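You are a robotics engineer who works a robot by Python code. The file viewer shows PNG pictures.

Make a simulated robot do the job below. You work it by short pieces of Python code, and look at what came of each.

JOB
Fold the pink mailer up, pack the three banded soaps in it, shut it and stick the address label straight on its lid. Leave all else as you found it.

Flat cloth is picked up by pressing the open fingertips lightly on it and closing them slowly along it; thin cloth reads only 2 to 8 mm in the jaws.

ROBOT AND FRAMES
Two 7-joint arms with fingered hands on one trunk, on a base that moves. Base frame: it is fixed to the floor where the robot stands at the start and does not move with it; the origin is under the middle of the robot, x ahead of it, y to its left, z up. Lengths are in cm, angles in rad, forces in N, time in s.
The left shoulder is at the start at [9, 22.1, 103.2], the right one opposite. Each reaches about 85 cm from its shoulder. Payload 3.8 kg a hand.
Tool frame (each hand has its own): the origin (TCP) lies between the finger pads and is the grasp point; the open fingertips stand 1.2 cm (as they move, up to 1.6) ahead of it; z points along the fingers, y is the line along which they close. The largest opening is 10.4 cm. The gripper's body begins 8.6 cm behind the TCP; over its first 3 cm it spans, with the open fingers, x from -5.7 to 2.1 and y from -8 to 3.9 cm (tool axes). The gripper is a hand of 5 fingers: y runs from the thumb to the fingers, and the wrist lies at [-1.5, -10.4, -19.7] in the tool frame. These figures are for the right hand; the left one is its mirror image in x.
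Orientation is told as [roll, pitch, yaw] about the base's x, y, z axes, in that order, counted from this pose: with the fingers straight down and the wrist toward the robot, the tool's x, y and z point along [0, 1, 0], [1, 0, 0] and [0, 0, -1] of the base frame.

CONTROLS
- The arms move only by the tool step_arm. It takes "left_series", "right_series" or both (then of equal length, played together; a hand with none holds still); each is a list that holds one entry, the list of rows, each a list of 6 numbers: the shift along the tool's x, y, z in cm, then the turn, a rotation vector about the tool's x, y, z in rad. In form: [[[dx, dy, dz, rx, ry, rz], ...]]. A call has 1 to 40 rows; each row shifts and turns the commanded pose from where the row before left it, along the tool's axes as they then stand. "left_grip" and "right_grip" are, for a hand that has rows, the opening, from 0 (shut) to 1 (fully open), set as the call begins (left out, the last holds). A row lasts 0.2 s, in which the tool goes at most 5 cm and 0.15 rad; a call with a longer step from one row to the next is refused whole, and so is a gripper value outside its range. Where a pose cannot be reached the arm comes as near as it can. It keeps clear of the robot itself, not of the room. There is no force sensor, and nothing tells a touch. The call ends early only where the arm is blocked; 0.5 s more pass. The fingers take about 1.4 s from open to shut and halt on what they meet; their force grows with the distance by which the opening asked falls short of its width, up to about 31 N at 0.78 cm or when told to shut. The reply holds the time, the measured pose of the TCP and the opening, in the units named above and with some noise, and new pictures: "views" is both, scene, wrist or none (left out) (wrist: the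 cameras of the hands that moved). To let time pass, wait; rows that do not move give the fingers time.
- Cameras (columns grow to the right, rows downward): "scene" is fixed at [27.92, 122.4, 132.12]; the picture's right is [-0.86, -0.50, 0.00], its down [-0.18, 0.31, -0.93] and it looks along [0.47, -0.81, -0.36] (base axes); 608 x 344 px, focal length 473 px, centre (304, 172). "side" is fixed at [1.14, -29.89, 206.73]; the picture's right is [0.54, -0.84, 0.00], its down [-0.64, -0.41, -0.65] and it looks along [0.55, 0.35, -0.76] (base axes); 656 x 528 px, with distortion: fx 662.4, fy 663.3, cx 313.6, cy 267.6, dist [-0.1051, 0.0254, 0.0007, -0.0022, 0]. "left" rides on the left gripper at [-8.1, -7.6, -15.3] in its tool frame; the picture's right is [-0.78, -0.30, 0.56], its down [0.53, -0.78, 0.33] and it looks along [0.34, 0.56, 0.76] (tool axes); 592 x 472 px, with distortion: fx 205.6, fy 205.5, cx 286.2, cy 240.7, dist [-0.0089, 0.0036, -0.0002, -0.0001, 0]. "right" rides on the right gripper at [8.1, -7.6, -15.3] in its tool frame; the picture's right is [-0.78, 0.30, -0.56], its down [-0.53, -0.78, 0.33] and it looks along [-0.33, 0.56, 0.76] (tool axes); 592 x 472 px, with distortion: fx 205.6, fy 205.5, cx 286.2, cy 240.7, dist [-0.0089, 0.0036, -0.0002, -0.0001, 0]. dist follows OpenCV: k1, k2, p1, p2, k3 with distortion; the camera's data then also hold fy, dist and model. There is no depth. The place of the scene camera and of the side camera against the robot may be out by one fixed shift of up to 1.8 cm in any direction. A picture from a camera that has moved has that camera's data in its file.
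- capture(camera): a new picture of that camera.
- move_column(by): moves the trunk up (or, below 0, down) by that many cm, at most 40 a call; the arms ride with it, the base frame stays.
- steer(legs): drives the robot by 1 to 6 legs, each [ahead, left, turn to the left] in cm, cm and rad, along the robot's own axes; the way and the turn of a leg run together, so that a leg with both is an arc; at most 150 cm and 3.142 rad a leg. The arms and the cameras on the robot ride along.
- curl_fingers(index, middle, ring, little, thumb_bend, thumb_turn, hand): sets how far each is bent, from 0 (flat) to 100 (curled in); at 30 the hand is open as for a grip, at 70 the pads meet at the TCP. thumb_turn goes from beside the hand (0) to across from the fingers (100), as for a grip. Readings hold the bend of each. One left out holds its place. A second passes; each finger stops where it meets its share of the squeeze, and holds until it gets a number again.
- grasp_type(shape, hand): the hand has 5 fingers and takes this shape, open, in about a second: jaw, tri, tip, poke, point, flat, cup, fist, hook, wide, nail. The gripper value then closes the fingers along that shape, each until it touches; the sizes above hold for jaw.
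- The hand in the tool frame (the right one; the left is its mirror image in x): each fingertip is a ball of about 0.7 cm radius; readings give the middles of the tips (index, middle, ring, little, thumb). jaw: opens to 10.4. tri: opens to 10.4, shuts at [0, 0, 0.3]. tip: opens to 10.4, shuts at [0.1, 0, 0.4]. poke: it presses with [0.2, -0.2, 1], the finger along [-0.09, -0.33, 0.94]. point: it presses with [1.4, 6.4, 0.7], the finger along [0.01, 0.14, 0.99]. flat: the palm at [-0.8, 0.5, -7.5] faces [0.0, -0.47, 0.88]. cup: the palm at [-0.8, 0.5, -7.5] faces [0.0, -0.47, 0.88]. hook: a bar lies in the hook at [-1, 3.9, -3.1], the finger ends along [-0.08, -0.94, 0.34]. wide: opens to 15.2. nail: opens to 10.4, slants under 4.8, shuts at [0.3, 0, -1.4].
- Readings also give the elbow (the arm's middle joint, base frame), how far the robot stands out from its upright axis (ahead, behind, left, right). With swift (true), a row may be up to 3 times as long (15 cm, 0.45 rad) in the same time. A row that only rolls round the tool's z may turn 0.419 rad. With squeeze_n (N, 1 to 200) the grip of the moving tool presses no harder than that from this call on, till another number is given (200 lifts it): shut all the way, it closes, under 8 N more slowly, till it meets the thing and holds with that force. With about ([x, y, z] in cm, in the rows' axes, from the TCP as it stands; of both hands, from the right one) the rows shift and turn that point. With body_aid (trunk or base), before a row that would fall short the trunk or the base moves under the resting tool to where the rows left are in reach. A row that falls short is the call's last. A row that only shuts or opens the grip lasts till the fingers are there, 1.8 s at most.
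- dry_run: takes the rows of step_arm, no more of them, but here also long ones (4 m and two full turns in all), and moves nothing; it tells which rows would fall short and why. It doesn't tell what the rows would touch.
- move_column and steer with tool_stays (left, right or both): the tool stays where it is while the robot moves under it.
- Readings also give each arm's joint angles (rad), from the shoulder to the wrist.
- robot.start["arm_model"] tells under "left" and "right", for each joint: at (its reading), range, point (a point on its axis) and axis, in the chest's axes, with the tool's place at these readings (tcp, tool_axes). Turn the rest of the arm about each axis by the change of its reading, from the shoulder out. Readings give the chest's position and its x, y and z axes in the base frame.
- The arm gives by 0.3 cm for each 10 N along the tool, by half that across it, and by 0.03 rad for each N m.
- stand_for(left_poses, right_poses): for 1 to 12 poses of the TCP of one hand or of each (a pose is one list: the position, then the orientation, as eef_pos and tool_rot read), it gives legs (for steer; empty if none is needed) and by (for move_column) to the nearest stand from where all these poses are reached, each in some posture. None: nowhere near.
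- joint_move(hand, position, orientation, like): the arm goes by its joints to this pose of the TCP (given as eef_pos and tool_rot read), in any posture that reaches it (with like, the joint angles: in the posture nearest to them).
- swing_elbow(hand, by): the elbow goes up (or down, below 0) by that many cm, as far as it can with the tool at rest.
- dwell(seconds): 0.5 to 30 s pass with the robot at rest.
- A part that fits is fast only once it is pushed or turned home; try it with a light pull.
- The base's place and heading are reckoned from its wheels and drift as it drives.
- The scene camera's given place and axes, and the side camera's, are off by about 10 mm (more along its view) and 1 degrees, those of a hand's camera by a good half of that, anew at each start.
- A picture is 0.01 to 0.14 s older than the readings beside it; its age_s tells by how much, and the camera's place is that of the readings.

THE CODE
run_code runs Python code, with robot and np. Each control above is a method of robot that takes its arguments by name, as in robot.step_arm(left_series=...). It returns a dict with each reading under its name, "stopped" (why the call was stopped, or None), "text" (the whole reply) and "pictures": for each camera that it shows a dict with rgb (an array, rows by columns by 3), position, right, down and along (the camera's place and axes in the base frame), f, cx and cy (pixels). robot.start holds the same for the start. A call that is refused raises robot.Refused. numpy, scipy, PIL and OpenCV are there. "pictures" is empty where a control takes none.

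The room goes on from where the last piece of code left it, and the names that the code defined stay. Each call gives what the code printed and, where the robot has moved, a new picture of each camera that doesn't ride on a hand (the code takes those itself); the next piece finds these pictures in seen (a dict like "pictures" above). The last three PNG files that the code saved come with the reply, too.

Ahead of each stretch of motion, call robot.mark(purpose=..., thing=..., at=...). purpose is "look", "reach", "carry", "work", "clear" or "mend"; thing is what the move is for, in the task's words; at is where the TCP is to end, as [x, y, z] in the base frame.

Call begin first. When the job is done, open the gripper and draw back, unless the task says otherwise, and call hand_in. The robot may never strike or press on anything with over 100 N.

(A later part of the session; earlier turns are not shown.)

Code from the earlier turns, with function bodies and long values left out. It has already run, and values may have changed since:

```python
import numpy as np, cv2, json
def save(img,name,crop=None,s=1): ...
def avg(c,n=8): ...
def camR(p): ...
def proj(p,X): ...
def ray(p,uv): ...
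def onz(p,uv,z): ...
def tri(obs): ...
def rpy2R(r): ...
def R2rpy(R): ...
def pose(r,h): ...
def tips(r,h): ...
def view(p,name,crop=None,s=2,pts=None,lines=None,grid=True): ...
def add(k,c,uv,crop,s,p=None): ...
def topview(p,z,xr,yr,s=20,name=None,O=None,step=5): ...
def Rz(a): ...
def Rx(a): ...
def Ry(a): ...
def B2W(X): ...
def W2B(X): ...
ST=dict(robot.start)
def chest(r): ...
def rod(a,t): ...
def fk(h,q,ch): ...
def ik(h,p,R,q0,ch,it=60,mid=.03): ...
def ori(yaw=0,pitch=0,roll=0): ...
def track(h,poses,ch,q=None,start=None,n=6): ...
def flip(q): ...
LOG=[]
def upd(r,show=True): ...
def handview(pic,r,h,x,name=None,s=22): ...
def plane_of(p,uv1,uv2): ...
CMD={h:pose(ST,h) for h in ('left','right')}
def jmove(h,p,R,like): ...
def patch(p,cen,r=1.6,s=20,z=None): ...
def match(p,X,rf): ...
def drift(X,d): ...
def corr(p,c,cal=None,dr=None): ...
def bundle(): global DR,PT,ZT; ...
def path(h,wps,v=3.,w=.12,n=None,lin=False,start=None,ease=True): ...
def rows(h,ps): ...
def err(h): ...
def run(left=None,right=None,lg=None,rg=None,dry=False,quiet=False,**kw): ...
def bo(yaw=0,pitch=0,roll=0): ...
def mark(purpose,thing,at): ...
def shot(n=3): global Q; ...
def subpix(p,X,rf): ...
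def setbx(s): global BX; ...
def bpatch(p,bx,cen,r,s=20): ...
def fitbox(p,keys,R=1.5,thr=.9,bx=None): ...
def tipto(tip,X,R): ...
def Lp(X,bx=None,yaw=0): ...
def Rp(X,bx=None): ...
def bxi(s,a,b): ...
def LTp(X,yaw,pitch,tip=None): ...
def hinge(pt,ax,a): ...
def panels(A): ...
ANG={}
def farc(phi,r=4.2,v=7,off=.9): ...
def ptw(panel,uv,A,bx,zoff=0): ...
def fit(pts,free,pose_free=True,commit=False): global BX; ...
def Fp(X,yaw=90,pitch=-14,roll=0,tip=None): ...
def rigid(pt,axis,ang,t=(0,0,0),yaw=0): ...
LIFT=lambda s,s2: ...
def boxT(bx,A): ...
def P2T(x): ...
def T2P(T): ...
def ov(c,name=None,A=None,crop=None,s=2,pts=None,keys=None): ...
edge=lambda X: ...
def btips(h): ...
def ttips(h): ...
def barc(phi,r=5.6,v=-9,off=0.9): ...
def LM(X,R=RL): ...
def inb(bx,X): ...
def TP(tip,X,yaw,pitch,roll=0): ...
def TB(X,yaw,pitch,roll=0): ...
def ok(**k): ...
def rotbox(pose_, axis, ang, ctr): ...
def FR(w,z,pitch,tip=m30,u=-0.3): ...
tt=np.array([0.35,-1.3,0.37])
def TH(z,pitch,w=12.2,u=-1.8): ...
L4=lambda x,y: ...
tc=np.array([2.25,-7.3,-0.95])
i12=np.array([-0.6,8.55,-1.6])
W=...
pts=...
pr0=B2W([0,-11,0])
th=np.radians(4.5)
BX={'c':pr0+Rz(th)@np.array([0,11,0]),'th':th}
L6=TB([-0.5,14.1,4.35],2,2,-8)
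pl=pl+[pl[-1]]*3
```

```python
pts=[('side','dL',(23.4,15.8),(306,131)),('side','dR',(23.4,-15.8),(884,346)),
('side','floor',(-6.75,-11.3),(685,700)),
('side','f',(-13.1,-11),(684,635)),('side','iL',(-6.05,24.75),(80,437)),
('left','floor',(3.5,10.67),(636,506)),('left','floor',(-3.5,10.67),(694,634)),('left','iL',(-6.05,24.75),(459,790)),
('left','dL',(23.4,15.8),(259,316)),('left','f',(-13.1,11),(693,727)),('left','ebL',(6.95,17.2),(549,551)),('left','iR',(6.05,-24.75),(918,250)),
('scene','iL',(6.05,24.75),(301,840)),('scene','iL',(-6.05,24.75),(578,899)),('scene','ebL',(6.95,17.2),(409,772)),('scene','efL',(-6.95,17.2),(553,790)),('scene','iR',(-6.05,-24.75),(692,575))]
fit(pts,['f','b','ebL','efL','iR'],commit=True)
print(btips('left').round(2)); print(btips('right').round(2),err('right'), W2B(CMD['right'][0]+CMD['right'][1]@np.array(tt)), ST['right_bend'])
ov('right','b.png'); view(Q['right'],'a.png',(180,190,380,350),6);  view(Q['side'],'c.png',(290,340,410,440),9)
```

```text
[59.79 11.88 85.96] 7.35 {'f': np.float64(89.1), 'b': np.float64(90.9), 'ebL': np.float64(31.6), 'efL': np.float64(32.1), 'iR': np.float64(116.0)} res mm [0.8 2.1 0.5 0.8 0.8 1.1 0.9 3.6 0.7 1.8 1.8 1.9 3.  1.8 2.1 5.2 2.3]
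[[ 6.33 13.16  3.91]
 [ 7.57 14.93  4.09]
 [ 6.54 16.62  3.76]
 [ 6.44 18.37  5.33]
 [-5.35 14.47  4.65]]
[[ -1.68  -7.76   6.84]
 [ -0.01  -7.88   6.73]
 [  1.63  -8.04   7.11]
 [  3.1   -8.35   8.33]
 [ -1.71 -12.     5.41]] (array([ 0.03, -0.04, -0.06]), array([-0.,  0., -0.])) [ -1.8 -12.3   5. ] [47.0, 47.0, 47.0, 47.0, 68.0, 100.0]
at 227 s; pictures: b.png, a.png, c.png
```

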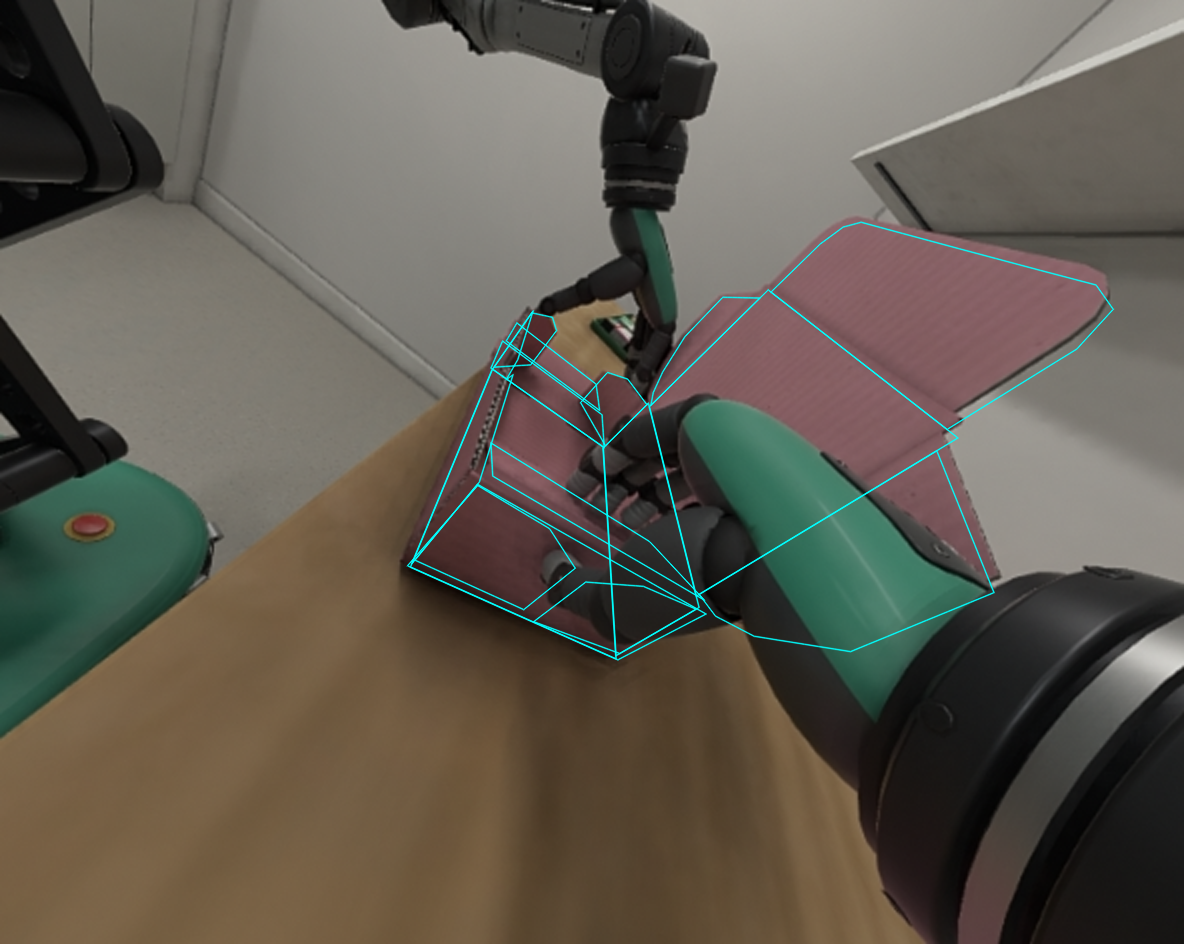

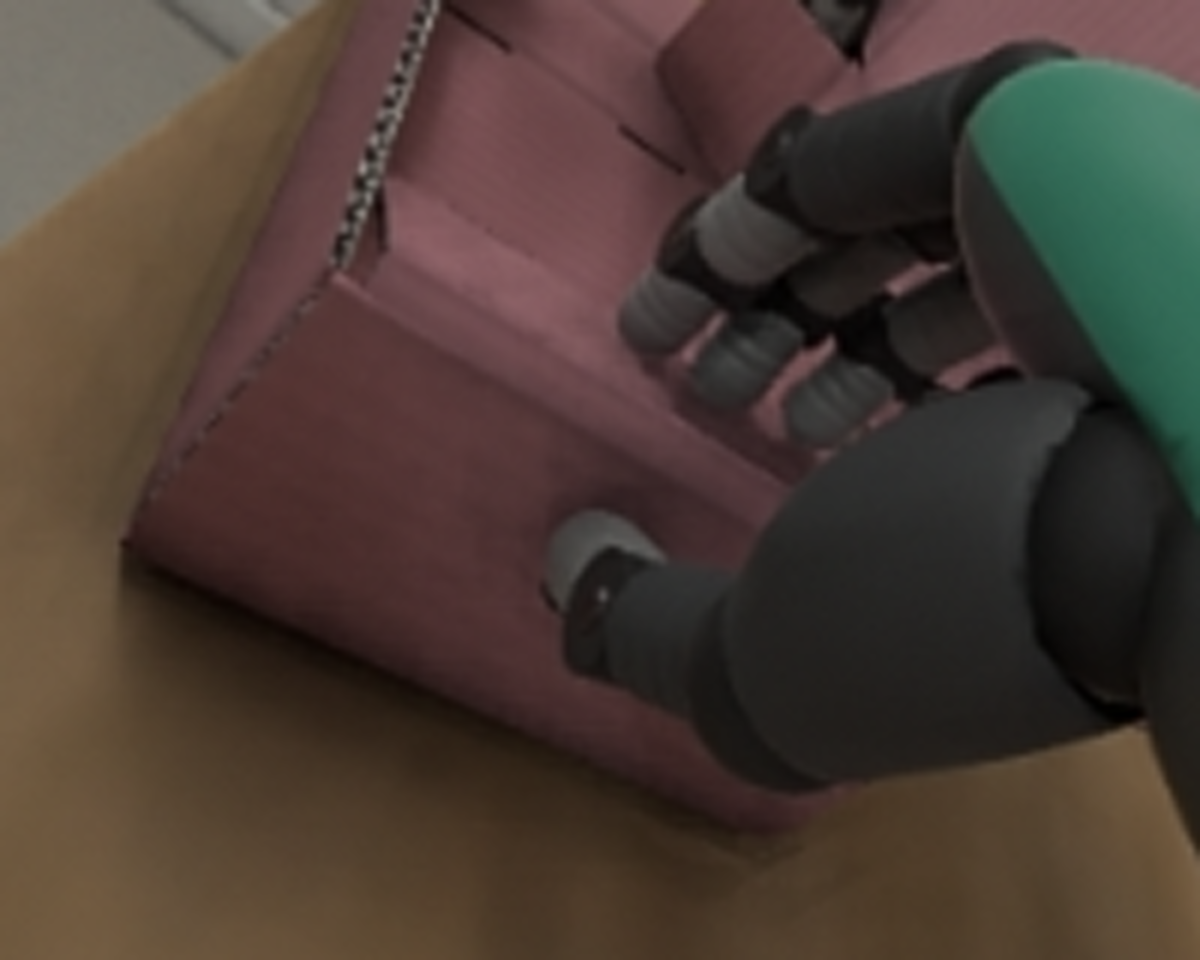

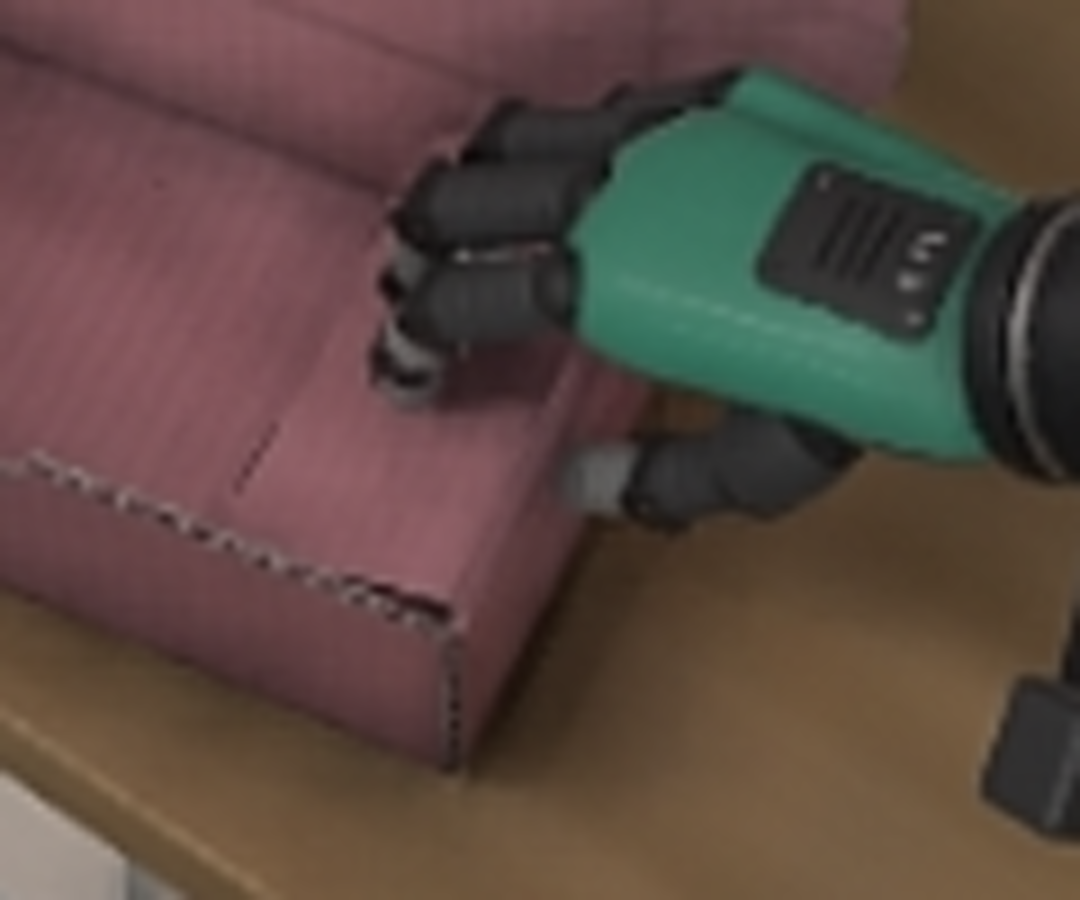

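```python
def inner_est():
    t=btips('right')[1]; dw=10.6+t[1]; dz=6.8-t[2]
    return 180-(np.degrees(np.arctan2(dw,dz))-np.degrees(np.arcsin(.85/np.hypot(dw,dz))))
print(inner_est(), ttips('right').round(2))
R2=TH(4.35,-9,w=12.3,u=-1.7)
pr=path('right',[R2],n=4)
if ok(right=pr):
    mark('work','pink mailer: roll the right inner wall down',R2[0])
    run(right=pr)
    shot(); ov('scene','a.png'); ov('side','b.png'); ov('left','c.png')
    print(btips('right').round(2),inner_est(),err('left'))
```

```text
109.67745230249086 [[ 0.55  3.65  0.32]
 [-1.13  3.6   0.41]
 [-2.77  3.69  0.03]
 [-4.25  3.95 -1.19]
 [ 0.31 -0.81  0.06]]
every row is in reach
right fingertips at the last pose, as now bent (base frame): [[58.8, 4.4, 91.1], [60.5, 4.6, 91.1], [62.1, 4.8, 91.5], [63.6, 5.1, 92.7], [59.6, 0.0, 90.7]]
right t 228.2 box [ -1.17 -10.91   4.97] err [0.15 0.18 0.05] [ 0.23 -0.03  0.1 ] gap 3.72 bend [47.0, 49.0, 47.0, 47.0, 66.0, 100.0]
["right joints allow a turn about the tool's z of: [3.84, -1.92]"]
[[ -1.73  -7.26   5.24]
 [ -0.05  -7.37   5.14]
 [  1.59  -7.26   5.53]
 [  3.07  -7.2    6.78]
 [ -1.14 -12.31   4.41]] 130.76982138548914 (array([ 0.02,  0.19, -0.18]), array([-0.,  0.,  0.]))
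at 228 s; pictures: scene, side, a.png, b.png, c.png
```

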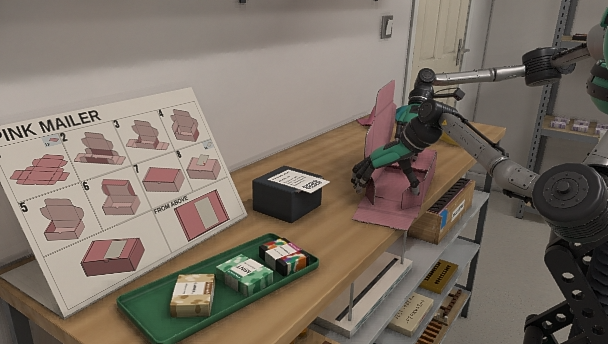

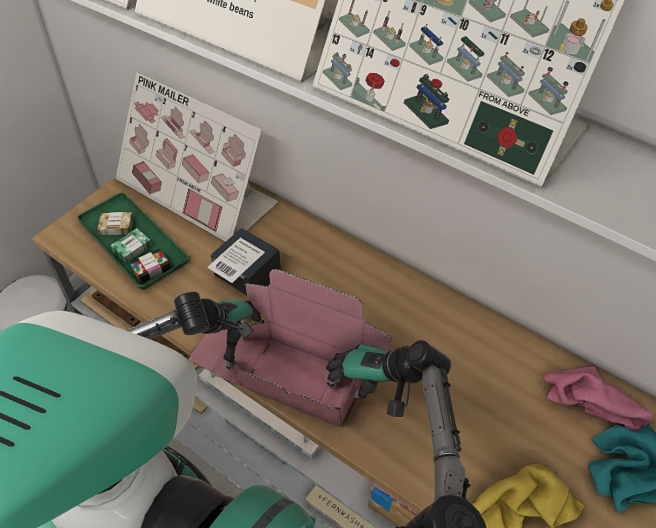

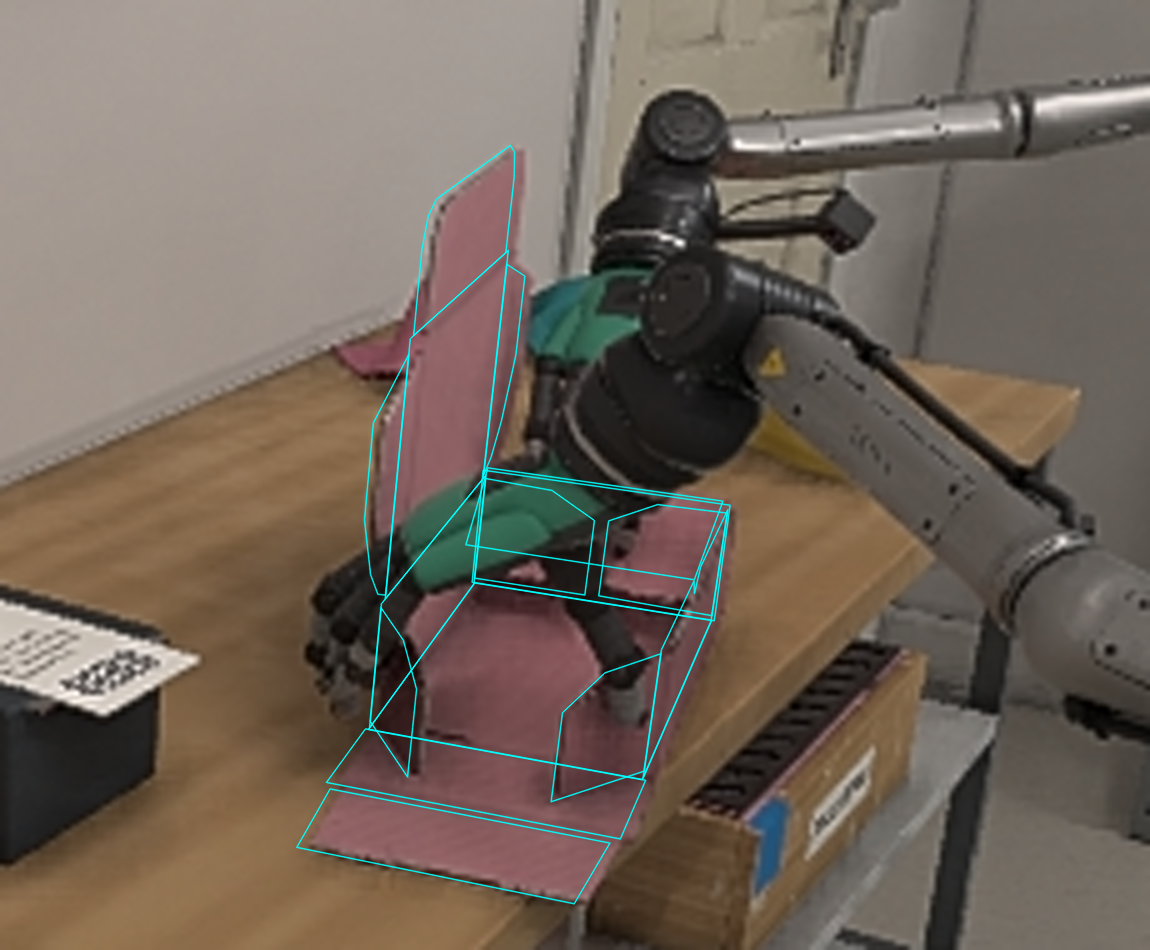

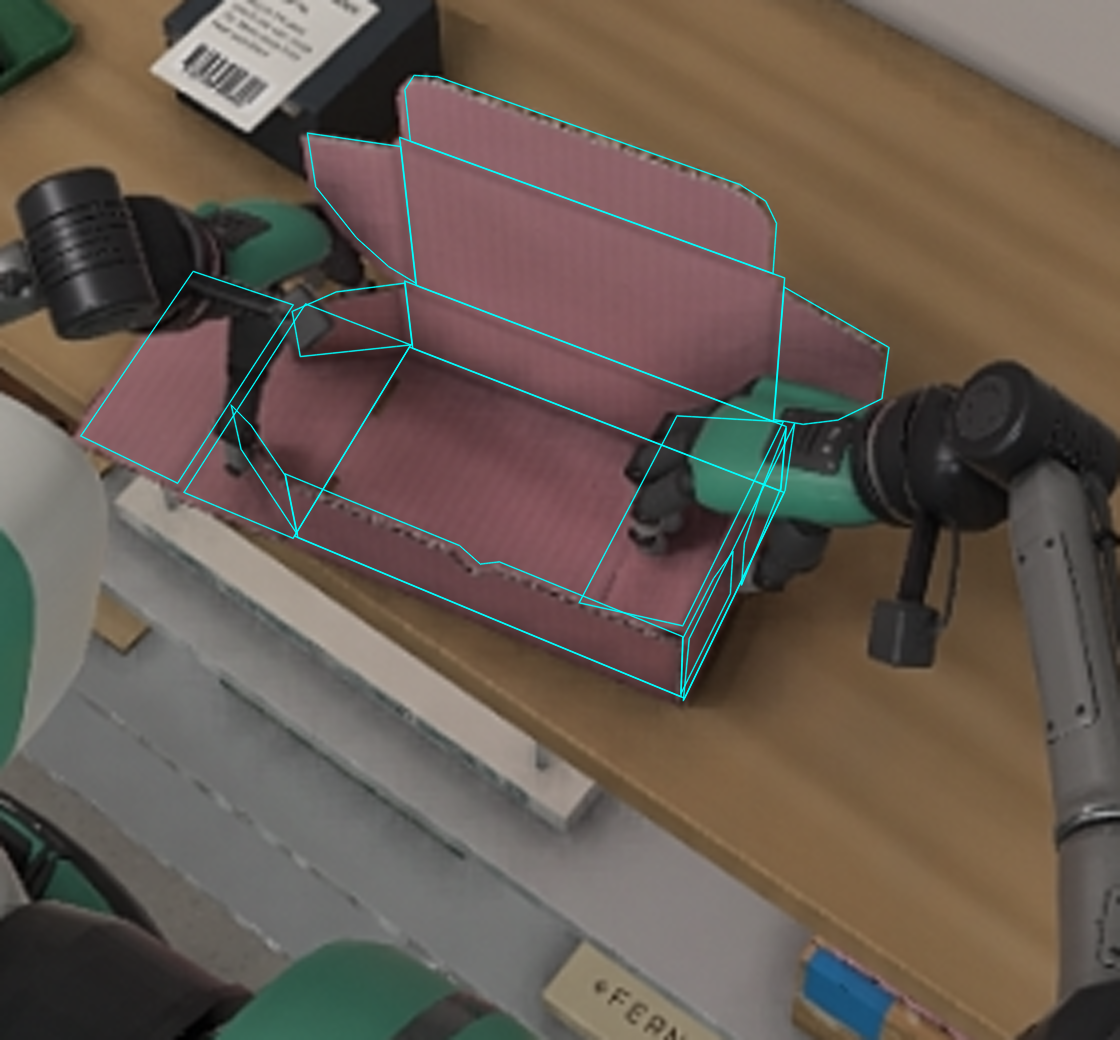

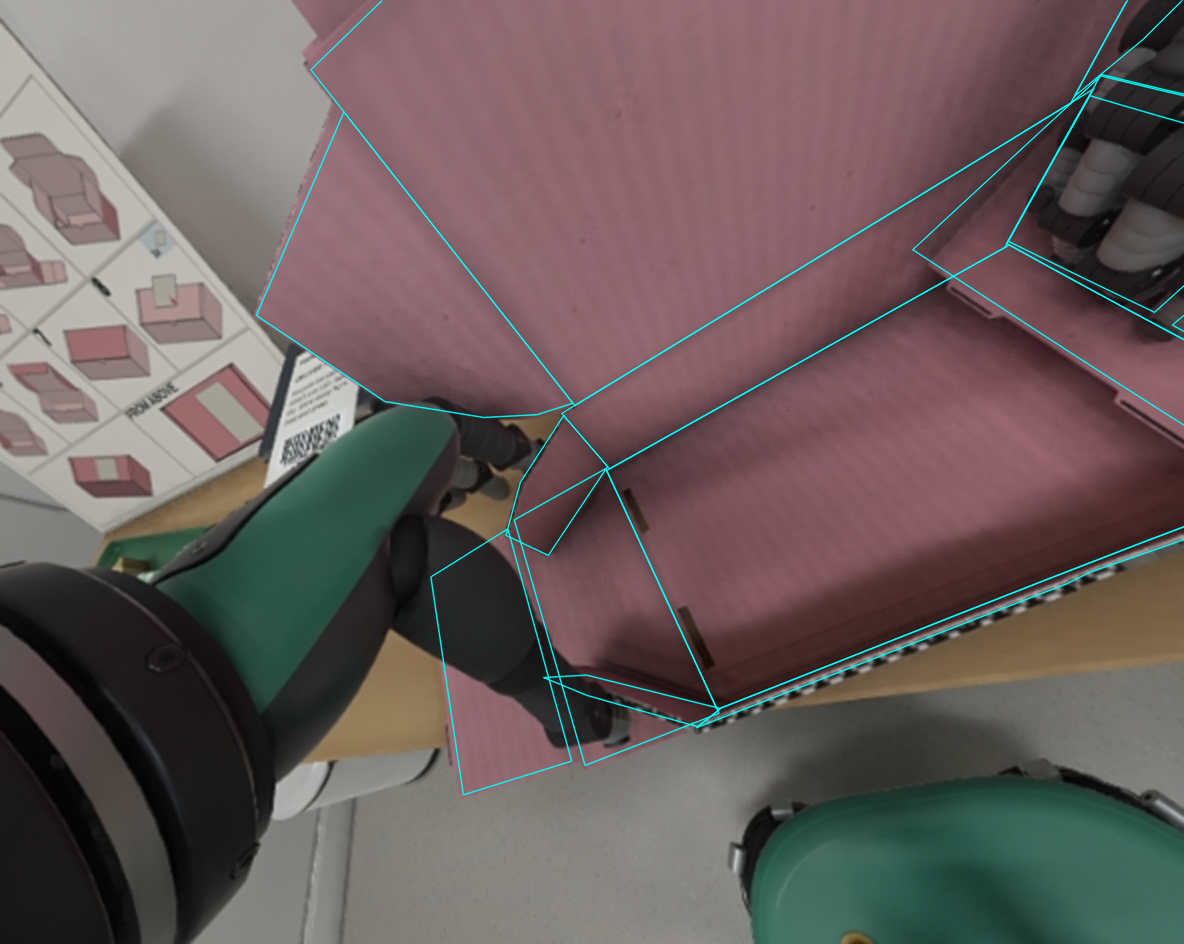

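```python
print(ST['right_shape'])
R3=TH(3.8,8,w=12.25,u=-1.6)
pr=path('right',[R3],n=4)
if ok(right=pr):
    mark('work','pink mailer: roll the right inner wall down',R3[0])
    run(right=pr)
    shot(); ov('right','a.png'); ov('side','b.png'); ov('left','c.png')
    print(btips('right').round(2),inner_est(),err('left'), ttips('right').round(2))
```

```text
fingers
every row is in reach
right fingertips at the last pose, as now bent (base frame): [[58.9, 4.5, 89.1], [60.6, 4.5, 89.1], [62.2, 5.0, 89.5], [63.7, 5.6, 90.6], [60.1, -0.5, 89.8]]
right t 229.5 box [ -1.24 -10.96   4.06] err [ 0.02 -0.04  0.07] [ 0.02  0.12 -0.13] gap 3.25 bend [47.0, 49.0, 47.0, 47.0, 64.0, 100.0]
["right joints allow a turn about the tool's z of: [2.618, -1.92]"]
[[ -1.78  -7.38   3.24]
 [ -0.2   -7.5    3.28]
 [  1.54  -7.31   3.51]
 [  3.02  -6.89   4.68]
 [ -1.26 -11.97   4.1 ]] 149.0923088881501 (array([ 0.04,  0.16, -0.17]), array([0., 0., 0.])) [[ 0.55  3.65  0.32]
 [-1.03  3.53  0.29]
 [-2.77  3.69  0.03]
 [-4.25  3.95 -1.19]
 [ 0.02 -1.01  0.1 ]]
at 230 s; pictures: scene, side, a.png, b.png, c.png
```

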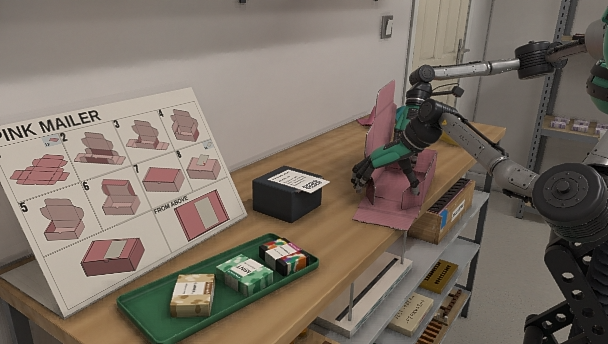

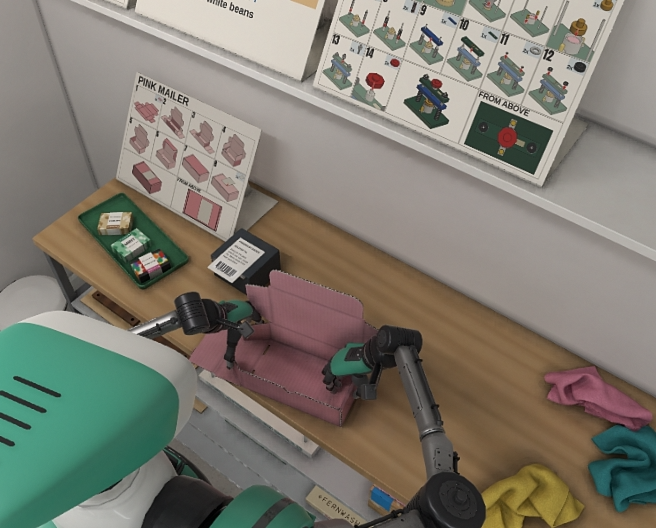

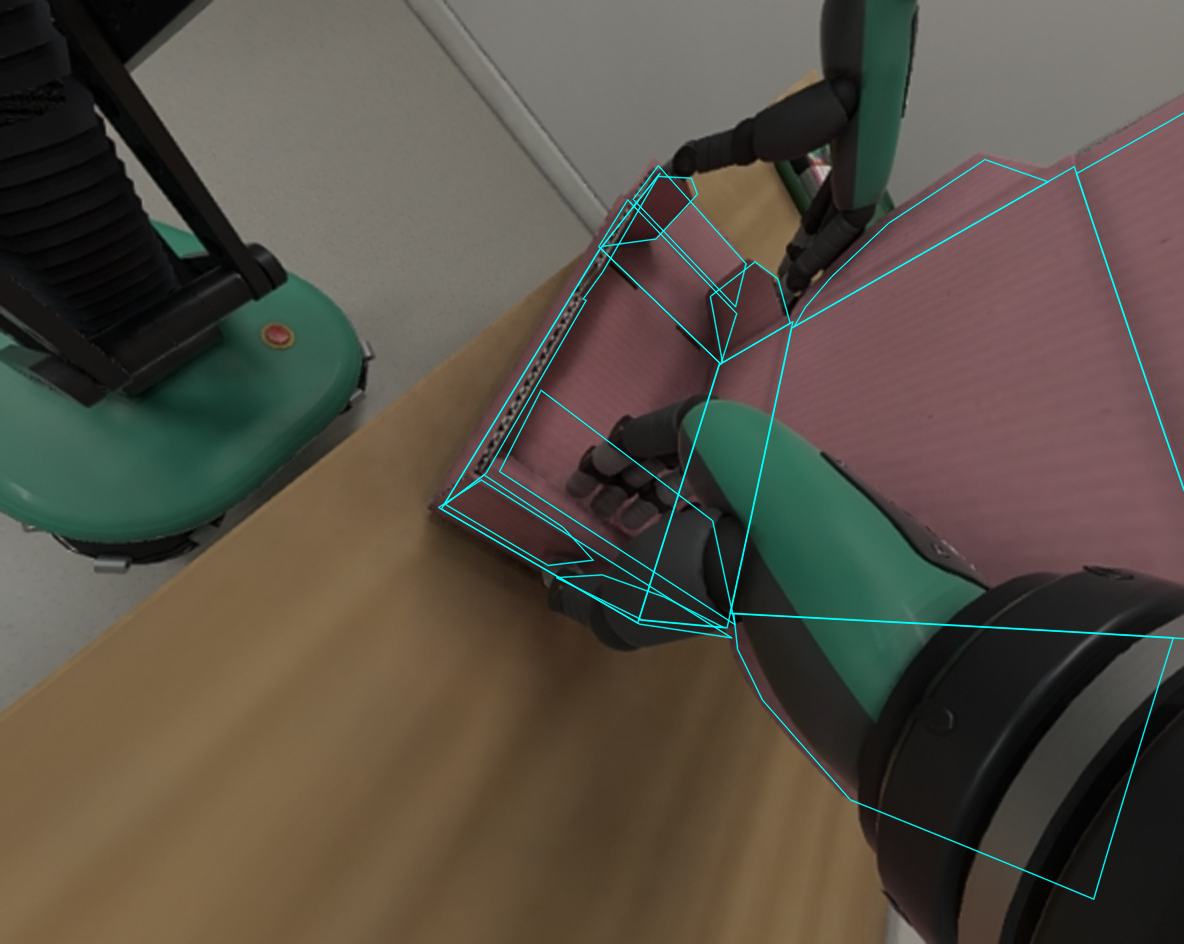

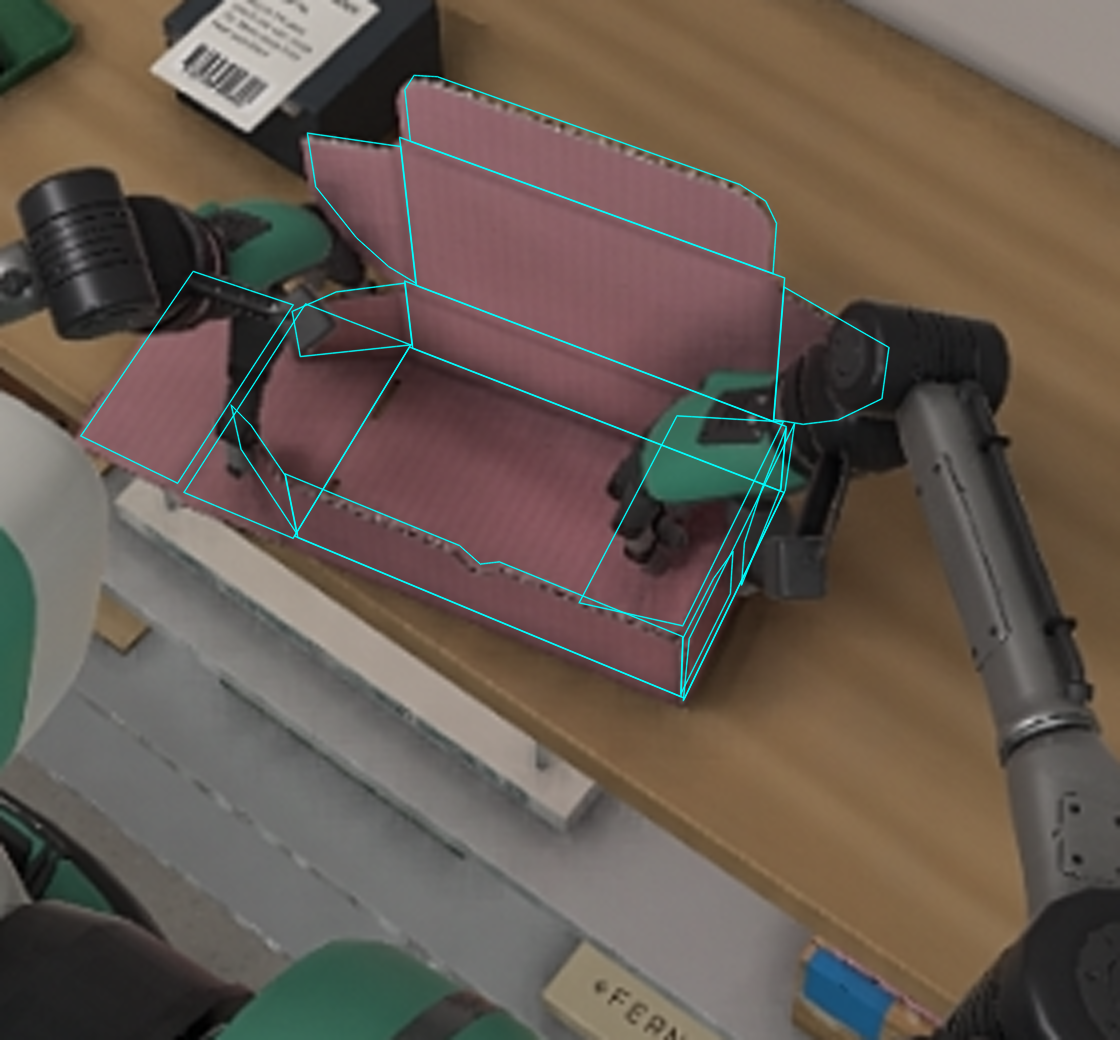

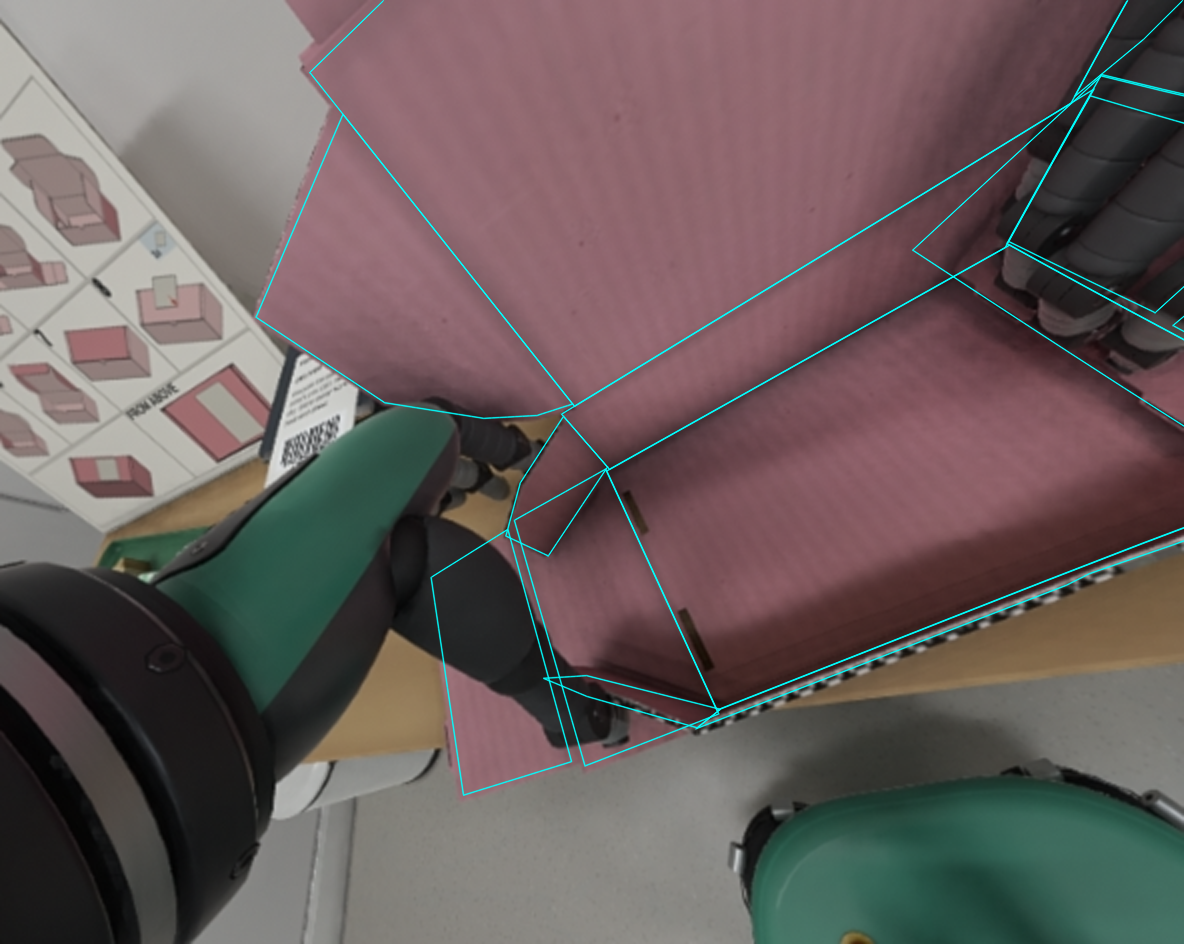

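```python
print(type(LOG),len(LOG))
last=None
for r in LOG:
    try:
        s=(r.get('right_shape'),r.get('left_shape'))
        if s!=last: print(r.get('time'),s,r.get('right_bend')); last=s
    except Exception as e: print(e); break
for r in LOG[-32:]:
    print(r.get('time'),r.get('right_shape'),r.get('right_bend'),r.get('right_finger_gap'))
```

```text
<class 'list'> 106
3.8 ('jaw', 'jaw') [30.0, 30.0, 30.0, 30.0, 30.0, 97.0]
16.9 ('wide', 'jaw') [14.0, 18.0, 14.0, 5.0, 0.0, 100.0]
18.2 ('fingers', 'jaw') [0.0, 8.0, 0.0, 0.0, 0.0, 100.0]
45.8 ('wide', 'jaw') [31.0, 30.0, 31.0, 30.0, 31.0, 97.0]
64.9 ('flat', 'jaw') [0.0, 1.0, 3.0, 5.0, 32.0, 9.0]
69.6 ('fingers', 'jaw') [0.0, 0.0, 0.0, 2.0, 98.0, 6.0]
84.8 ('fingers', 'fingers') [0.0, 0.0, 0.0, 0.0, 6.0, 95.0]
113.6 ('wide', 'fingers') [14.0, 16.0, 10.0, 2.0, 0.0, 100.0]
117.2 ('wide', 'jaw') [14.0, 16.0, 13.0, 2.0, 0.0, 100.0]
130.8 ('fingers', 'jaw') [33.0, 42.0, 44.0, 45.0, 0.0, 96.0]
147.4 ('wide', 'jaw') [40.0, 42.0, 40.0, 41.0, 43.0, 99.0]
153.2 ('fingers', 'jaw') [11.0, 10.0, 4.0, 29.0, 68.0, 99.0]
207.1 ('fingers', 'wide') [47.0, 47.0, 47.0, 47.0, 64.0, 100.0]
217.9 ('fingers', 'fingers') [47.0, 48.0, 47.0, 47.0, 66.0, 100.0]
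226.7 ('fingers', 'wide') [47.0, 47.0, 47.0, 47.0, 68.0, 100.0]
165.1 fingers [0.0, 0.0, 0.0, 1.0, 32.0, 100.0] 11.12
167.8 fingers [0.0, 0.0, 0.0, 1.0, 32.0, 100.0] 11.65
177.8 fingers [0.0, 0.0, 0.0, 1.0, 32.0, 100.0] 11.21
181.6 fingers [0.0, 0.0, 0.0, 1.0, 32.0, 100.0] 10.88
182.9 fingers [0.0, 0.0, 0.0, 1.0, 32.0, 100.0] 10.88
186.6 fingers [0.0, 1.0, 0.0, 1.0, 32.0, 100.0] 10.66
188.7 fingers [0.0, 0.0, 0.0, 1.0, 32.0, 100.0] 11.67
190.4 fingers [31.0, 5.0, 26.0, 30.0, 33.0, 99.0] 6.97
191.3 fingers [30.0, 5.0, 30.0, 31.0, 68.0, 98.0] 5.65
191.6 fingers [30.0, 5.0, 30.0, 31.0, 68.0, 98.0] 5.66
192.5 fingers [30.0, 9.0, 30.0, 31.0, 68.0, 98.0] 5.66
194.0 fingers [30.0, 12.0, 30.0, 31.0, 68.0, 98.0] 5.66
195.1 fingers [30.0, 30.0, 30.0, 31.0, 68.0, 99.0] 5.67
196.4 fingers [43.0, 47.0, 47.0, 47.0, 68.0, 99.0] 3.97
199.9 fingers [44.0, 48.0, 47.0, 47.0, 68.0, 99.0] 3.86
202.3 fingers [47.0, 48.0, 47.0, 47.0, 67.0, 100.0] 3.72
204.4 fingers [47.0, 51.0, 47.0, 47.0, 65.0, 100.0] 4.03
205.9 fingers [47.0, 48.0, 47.0, 47.0, 67.0, 100.0] 3.6
207.1 fingers [47.0, 47.0, 47.0, 47.0, 64.0, 100.0] 3.24
210.2 fingers [47.0, 48.0, 47.0, 47.0, 67.0, 100.0] 3.43
211.7 fingers [47.0, 47.0, 47.0, 47.0, 65.0, 100.0] 3.25
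213.1 fingers [47.0, 48.0, 47.0, 47.0, 65.0, 100.0] 3.75
214.4 fingers [47.0, 47.0, 47.0, 47.0, 66.0, 100.0] 3.26
216.1 fingers [47.0, 48.0, 47.0, 47.0, 68.0, 100.0] 3.47
217.1 fingers [47.0, 48.0, 47.0, 47.0, 66.0, 100.0] 3.3
217.9 fingers [47.0, 48.0, 47.0, 47.0, 66.0, 100.0] 3.3
219.2 fingers [47.0, 48.0, 47.0, 47.0, 67.0, 100.0] 3.19
220.5 fingers [47.0, 49.0, 47.0, 47.0, 67.0, 100.0] 3.51
222.2 fingers [47.0, 48.0, 47.0, 47.0, 64.0, 100.0] 3.44
226.7 fingers [47.0, 47.0, 47.0, 47.0, 68.0, 100.0] 3.04
228.2 fingers [47.0, 49.0, 47.0, 47.0, 66.0, 100.0] 3.72
229.5 fingers [47.0, 49.0, 47.0, 47.0, 64.0, 100.0] 3.25
at 230 s; pictures: none, as the robot has not moved
```

```python
R4=TB([-1.2,-10.95,3.8],90,6,0)
pr=path('right',[R4],n=2); pr=pr+[pr[-1]]*7
mark('work','pink mailer: press the right inner wall out against the ears',R4[0])
r=run(right=pr,rg=0.0)
shot(); ov('right','a.png'); ov('side','b.png'); view(Q['left'],'c.png',(412,40,592,280),5)
print(btips('right').round(2),inner_est(),err('left'), ttips('right').round(2))
```

```text
right t 231.8 box [ -1.18 -11.08   3.73] err [ 0.04 -0.12 -0.07] [-0.32  0.13 -0.02] gap 2.56 bend [60.0, 58.0, 57.0, 57.0, 64.0, 100.0]
["right joints allow a turn about the tool's z of: [3.84, -1.92]"]
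[[ -1.77  -9.06   3.18]
 [ -0.06  -8.81   3.28]
 [  1.52  -8.76   3.5 ]
 [  3.18  -8.35   4.59]
 [ -1.3  -11.57   3.78]] 165.52112731607488 (array([-0.  ,  0.37, -0.1 ]), array([-0.,  0.,  0.])) [[ 0.59  2.06  0.33]
 [-1.12  2.3   0.2 ]
 [-2.69  2.33 -0.03]
 [-4.35  2.61 -1.17]
 [ 0.12 -0.5   0.01]]
at 232 s; pictures: scene, side, a.png, b.png, c.png
```

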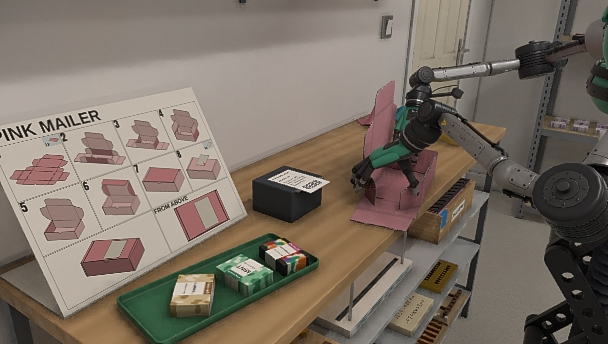

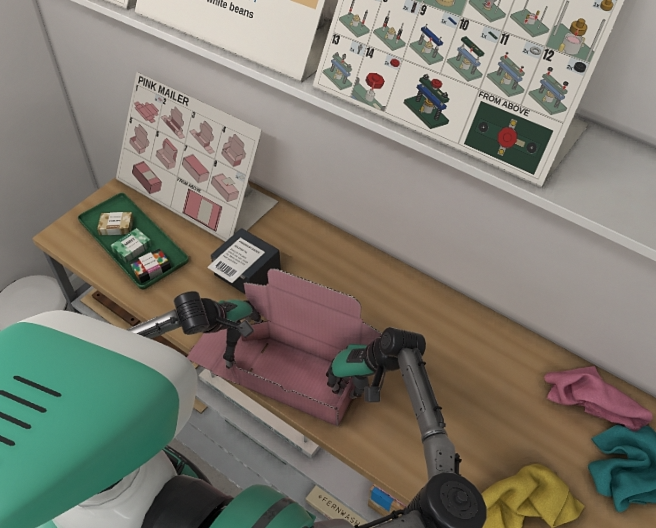

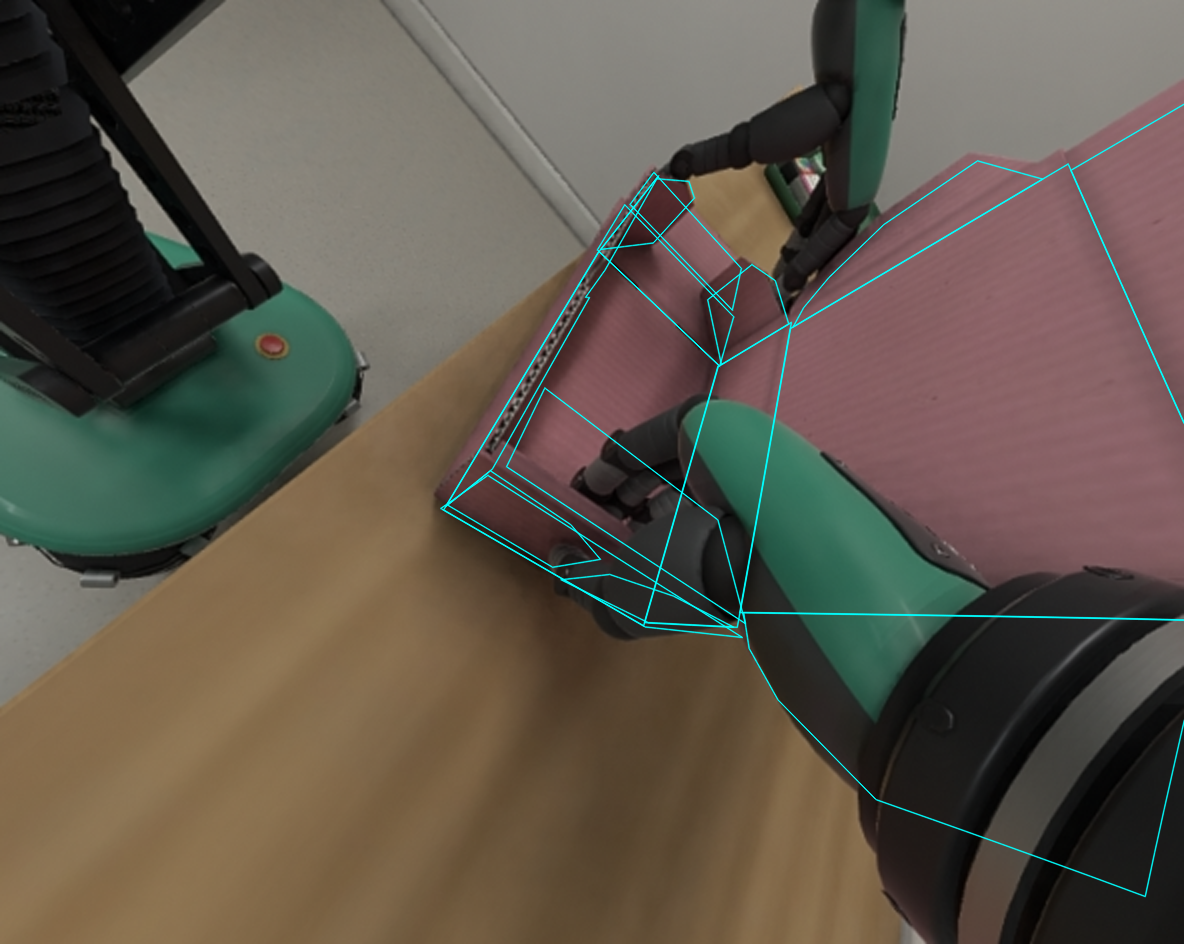

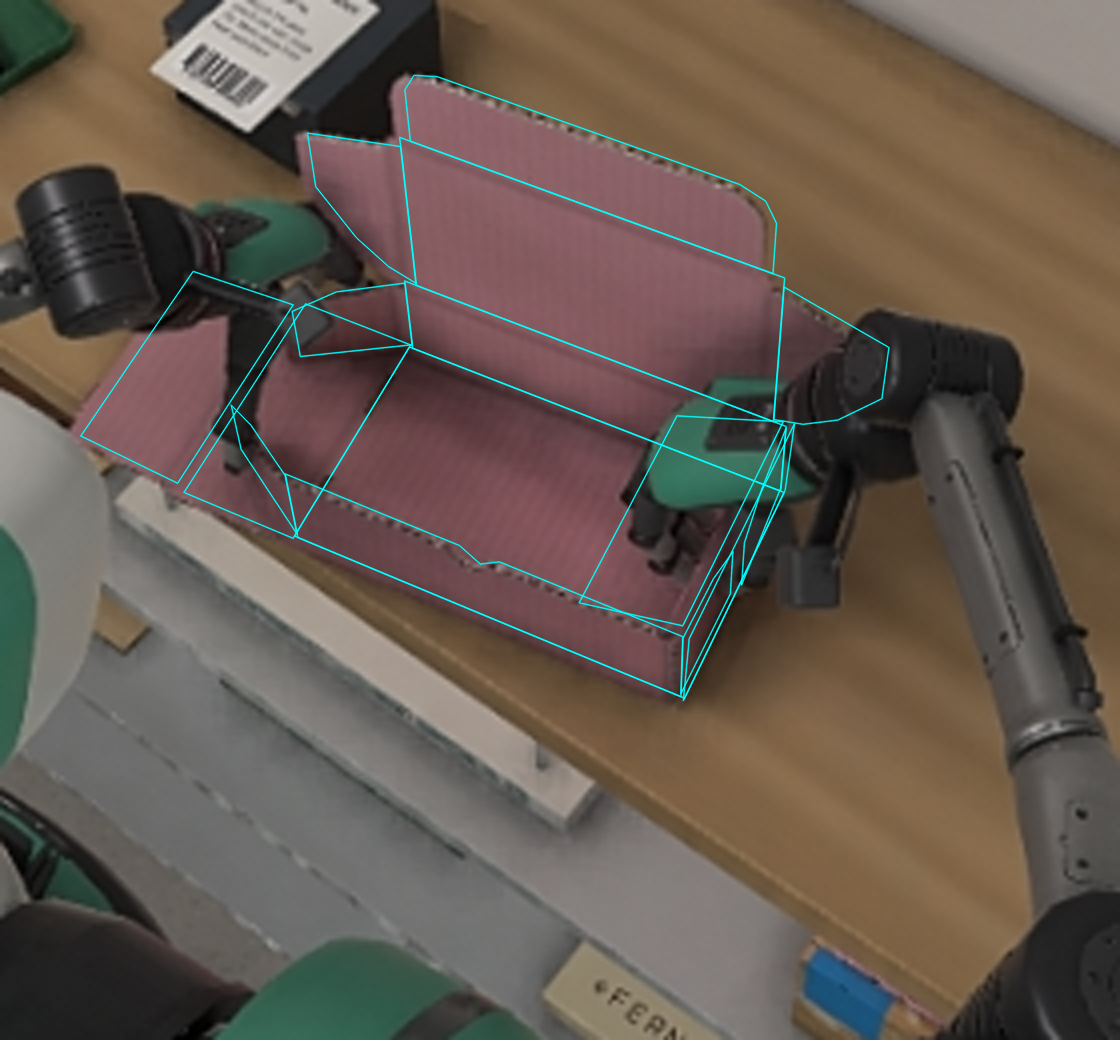

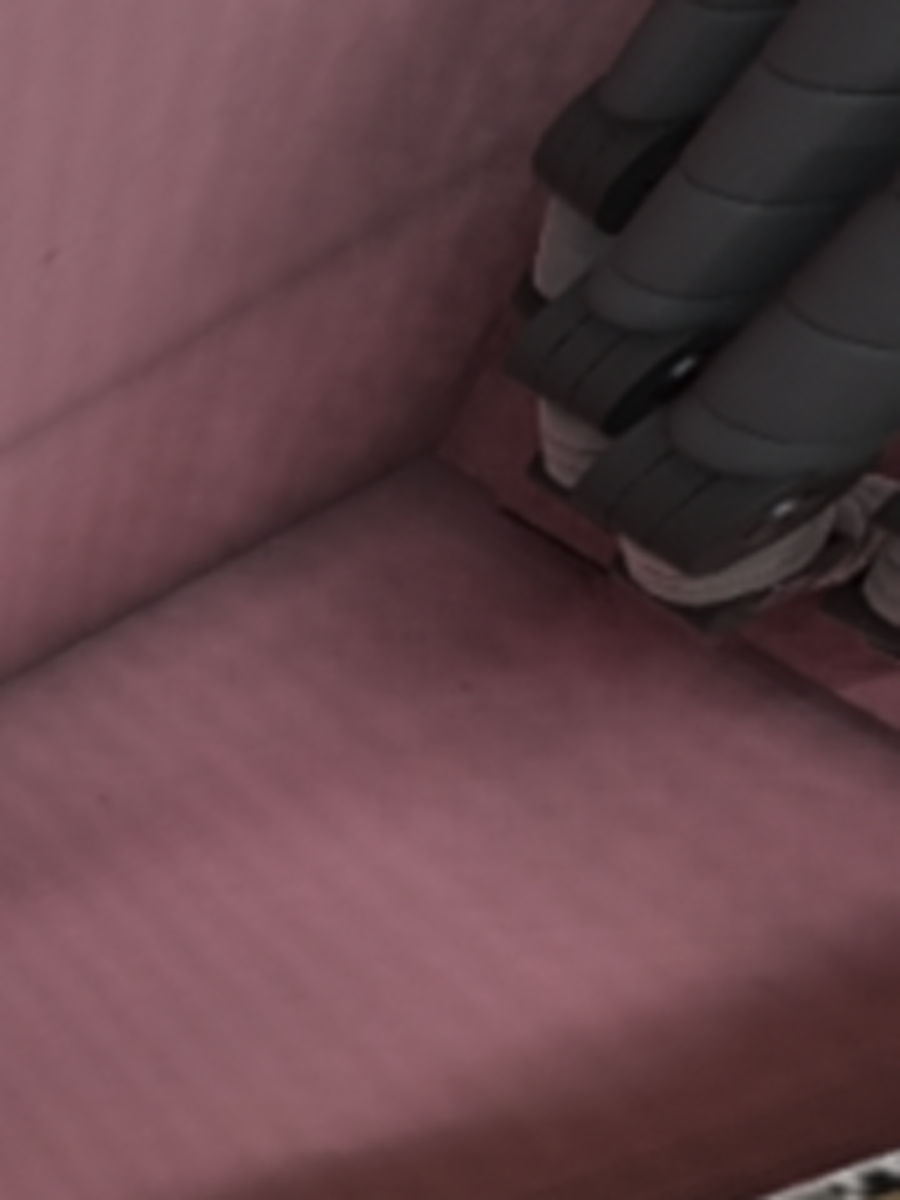

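```python
shot(5)
print(ST['right_finger_gap'])
ov('left','a.png')
view(Q['scene'],'b.png',(370,135,450,195),13)
view(Q['side'],'c.png',(300,345,380,435),12)
```

```text
2.56
at 233 s; pictures: a.png, b.png, c.png
```

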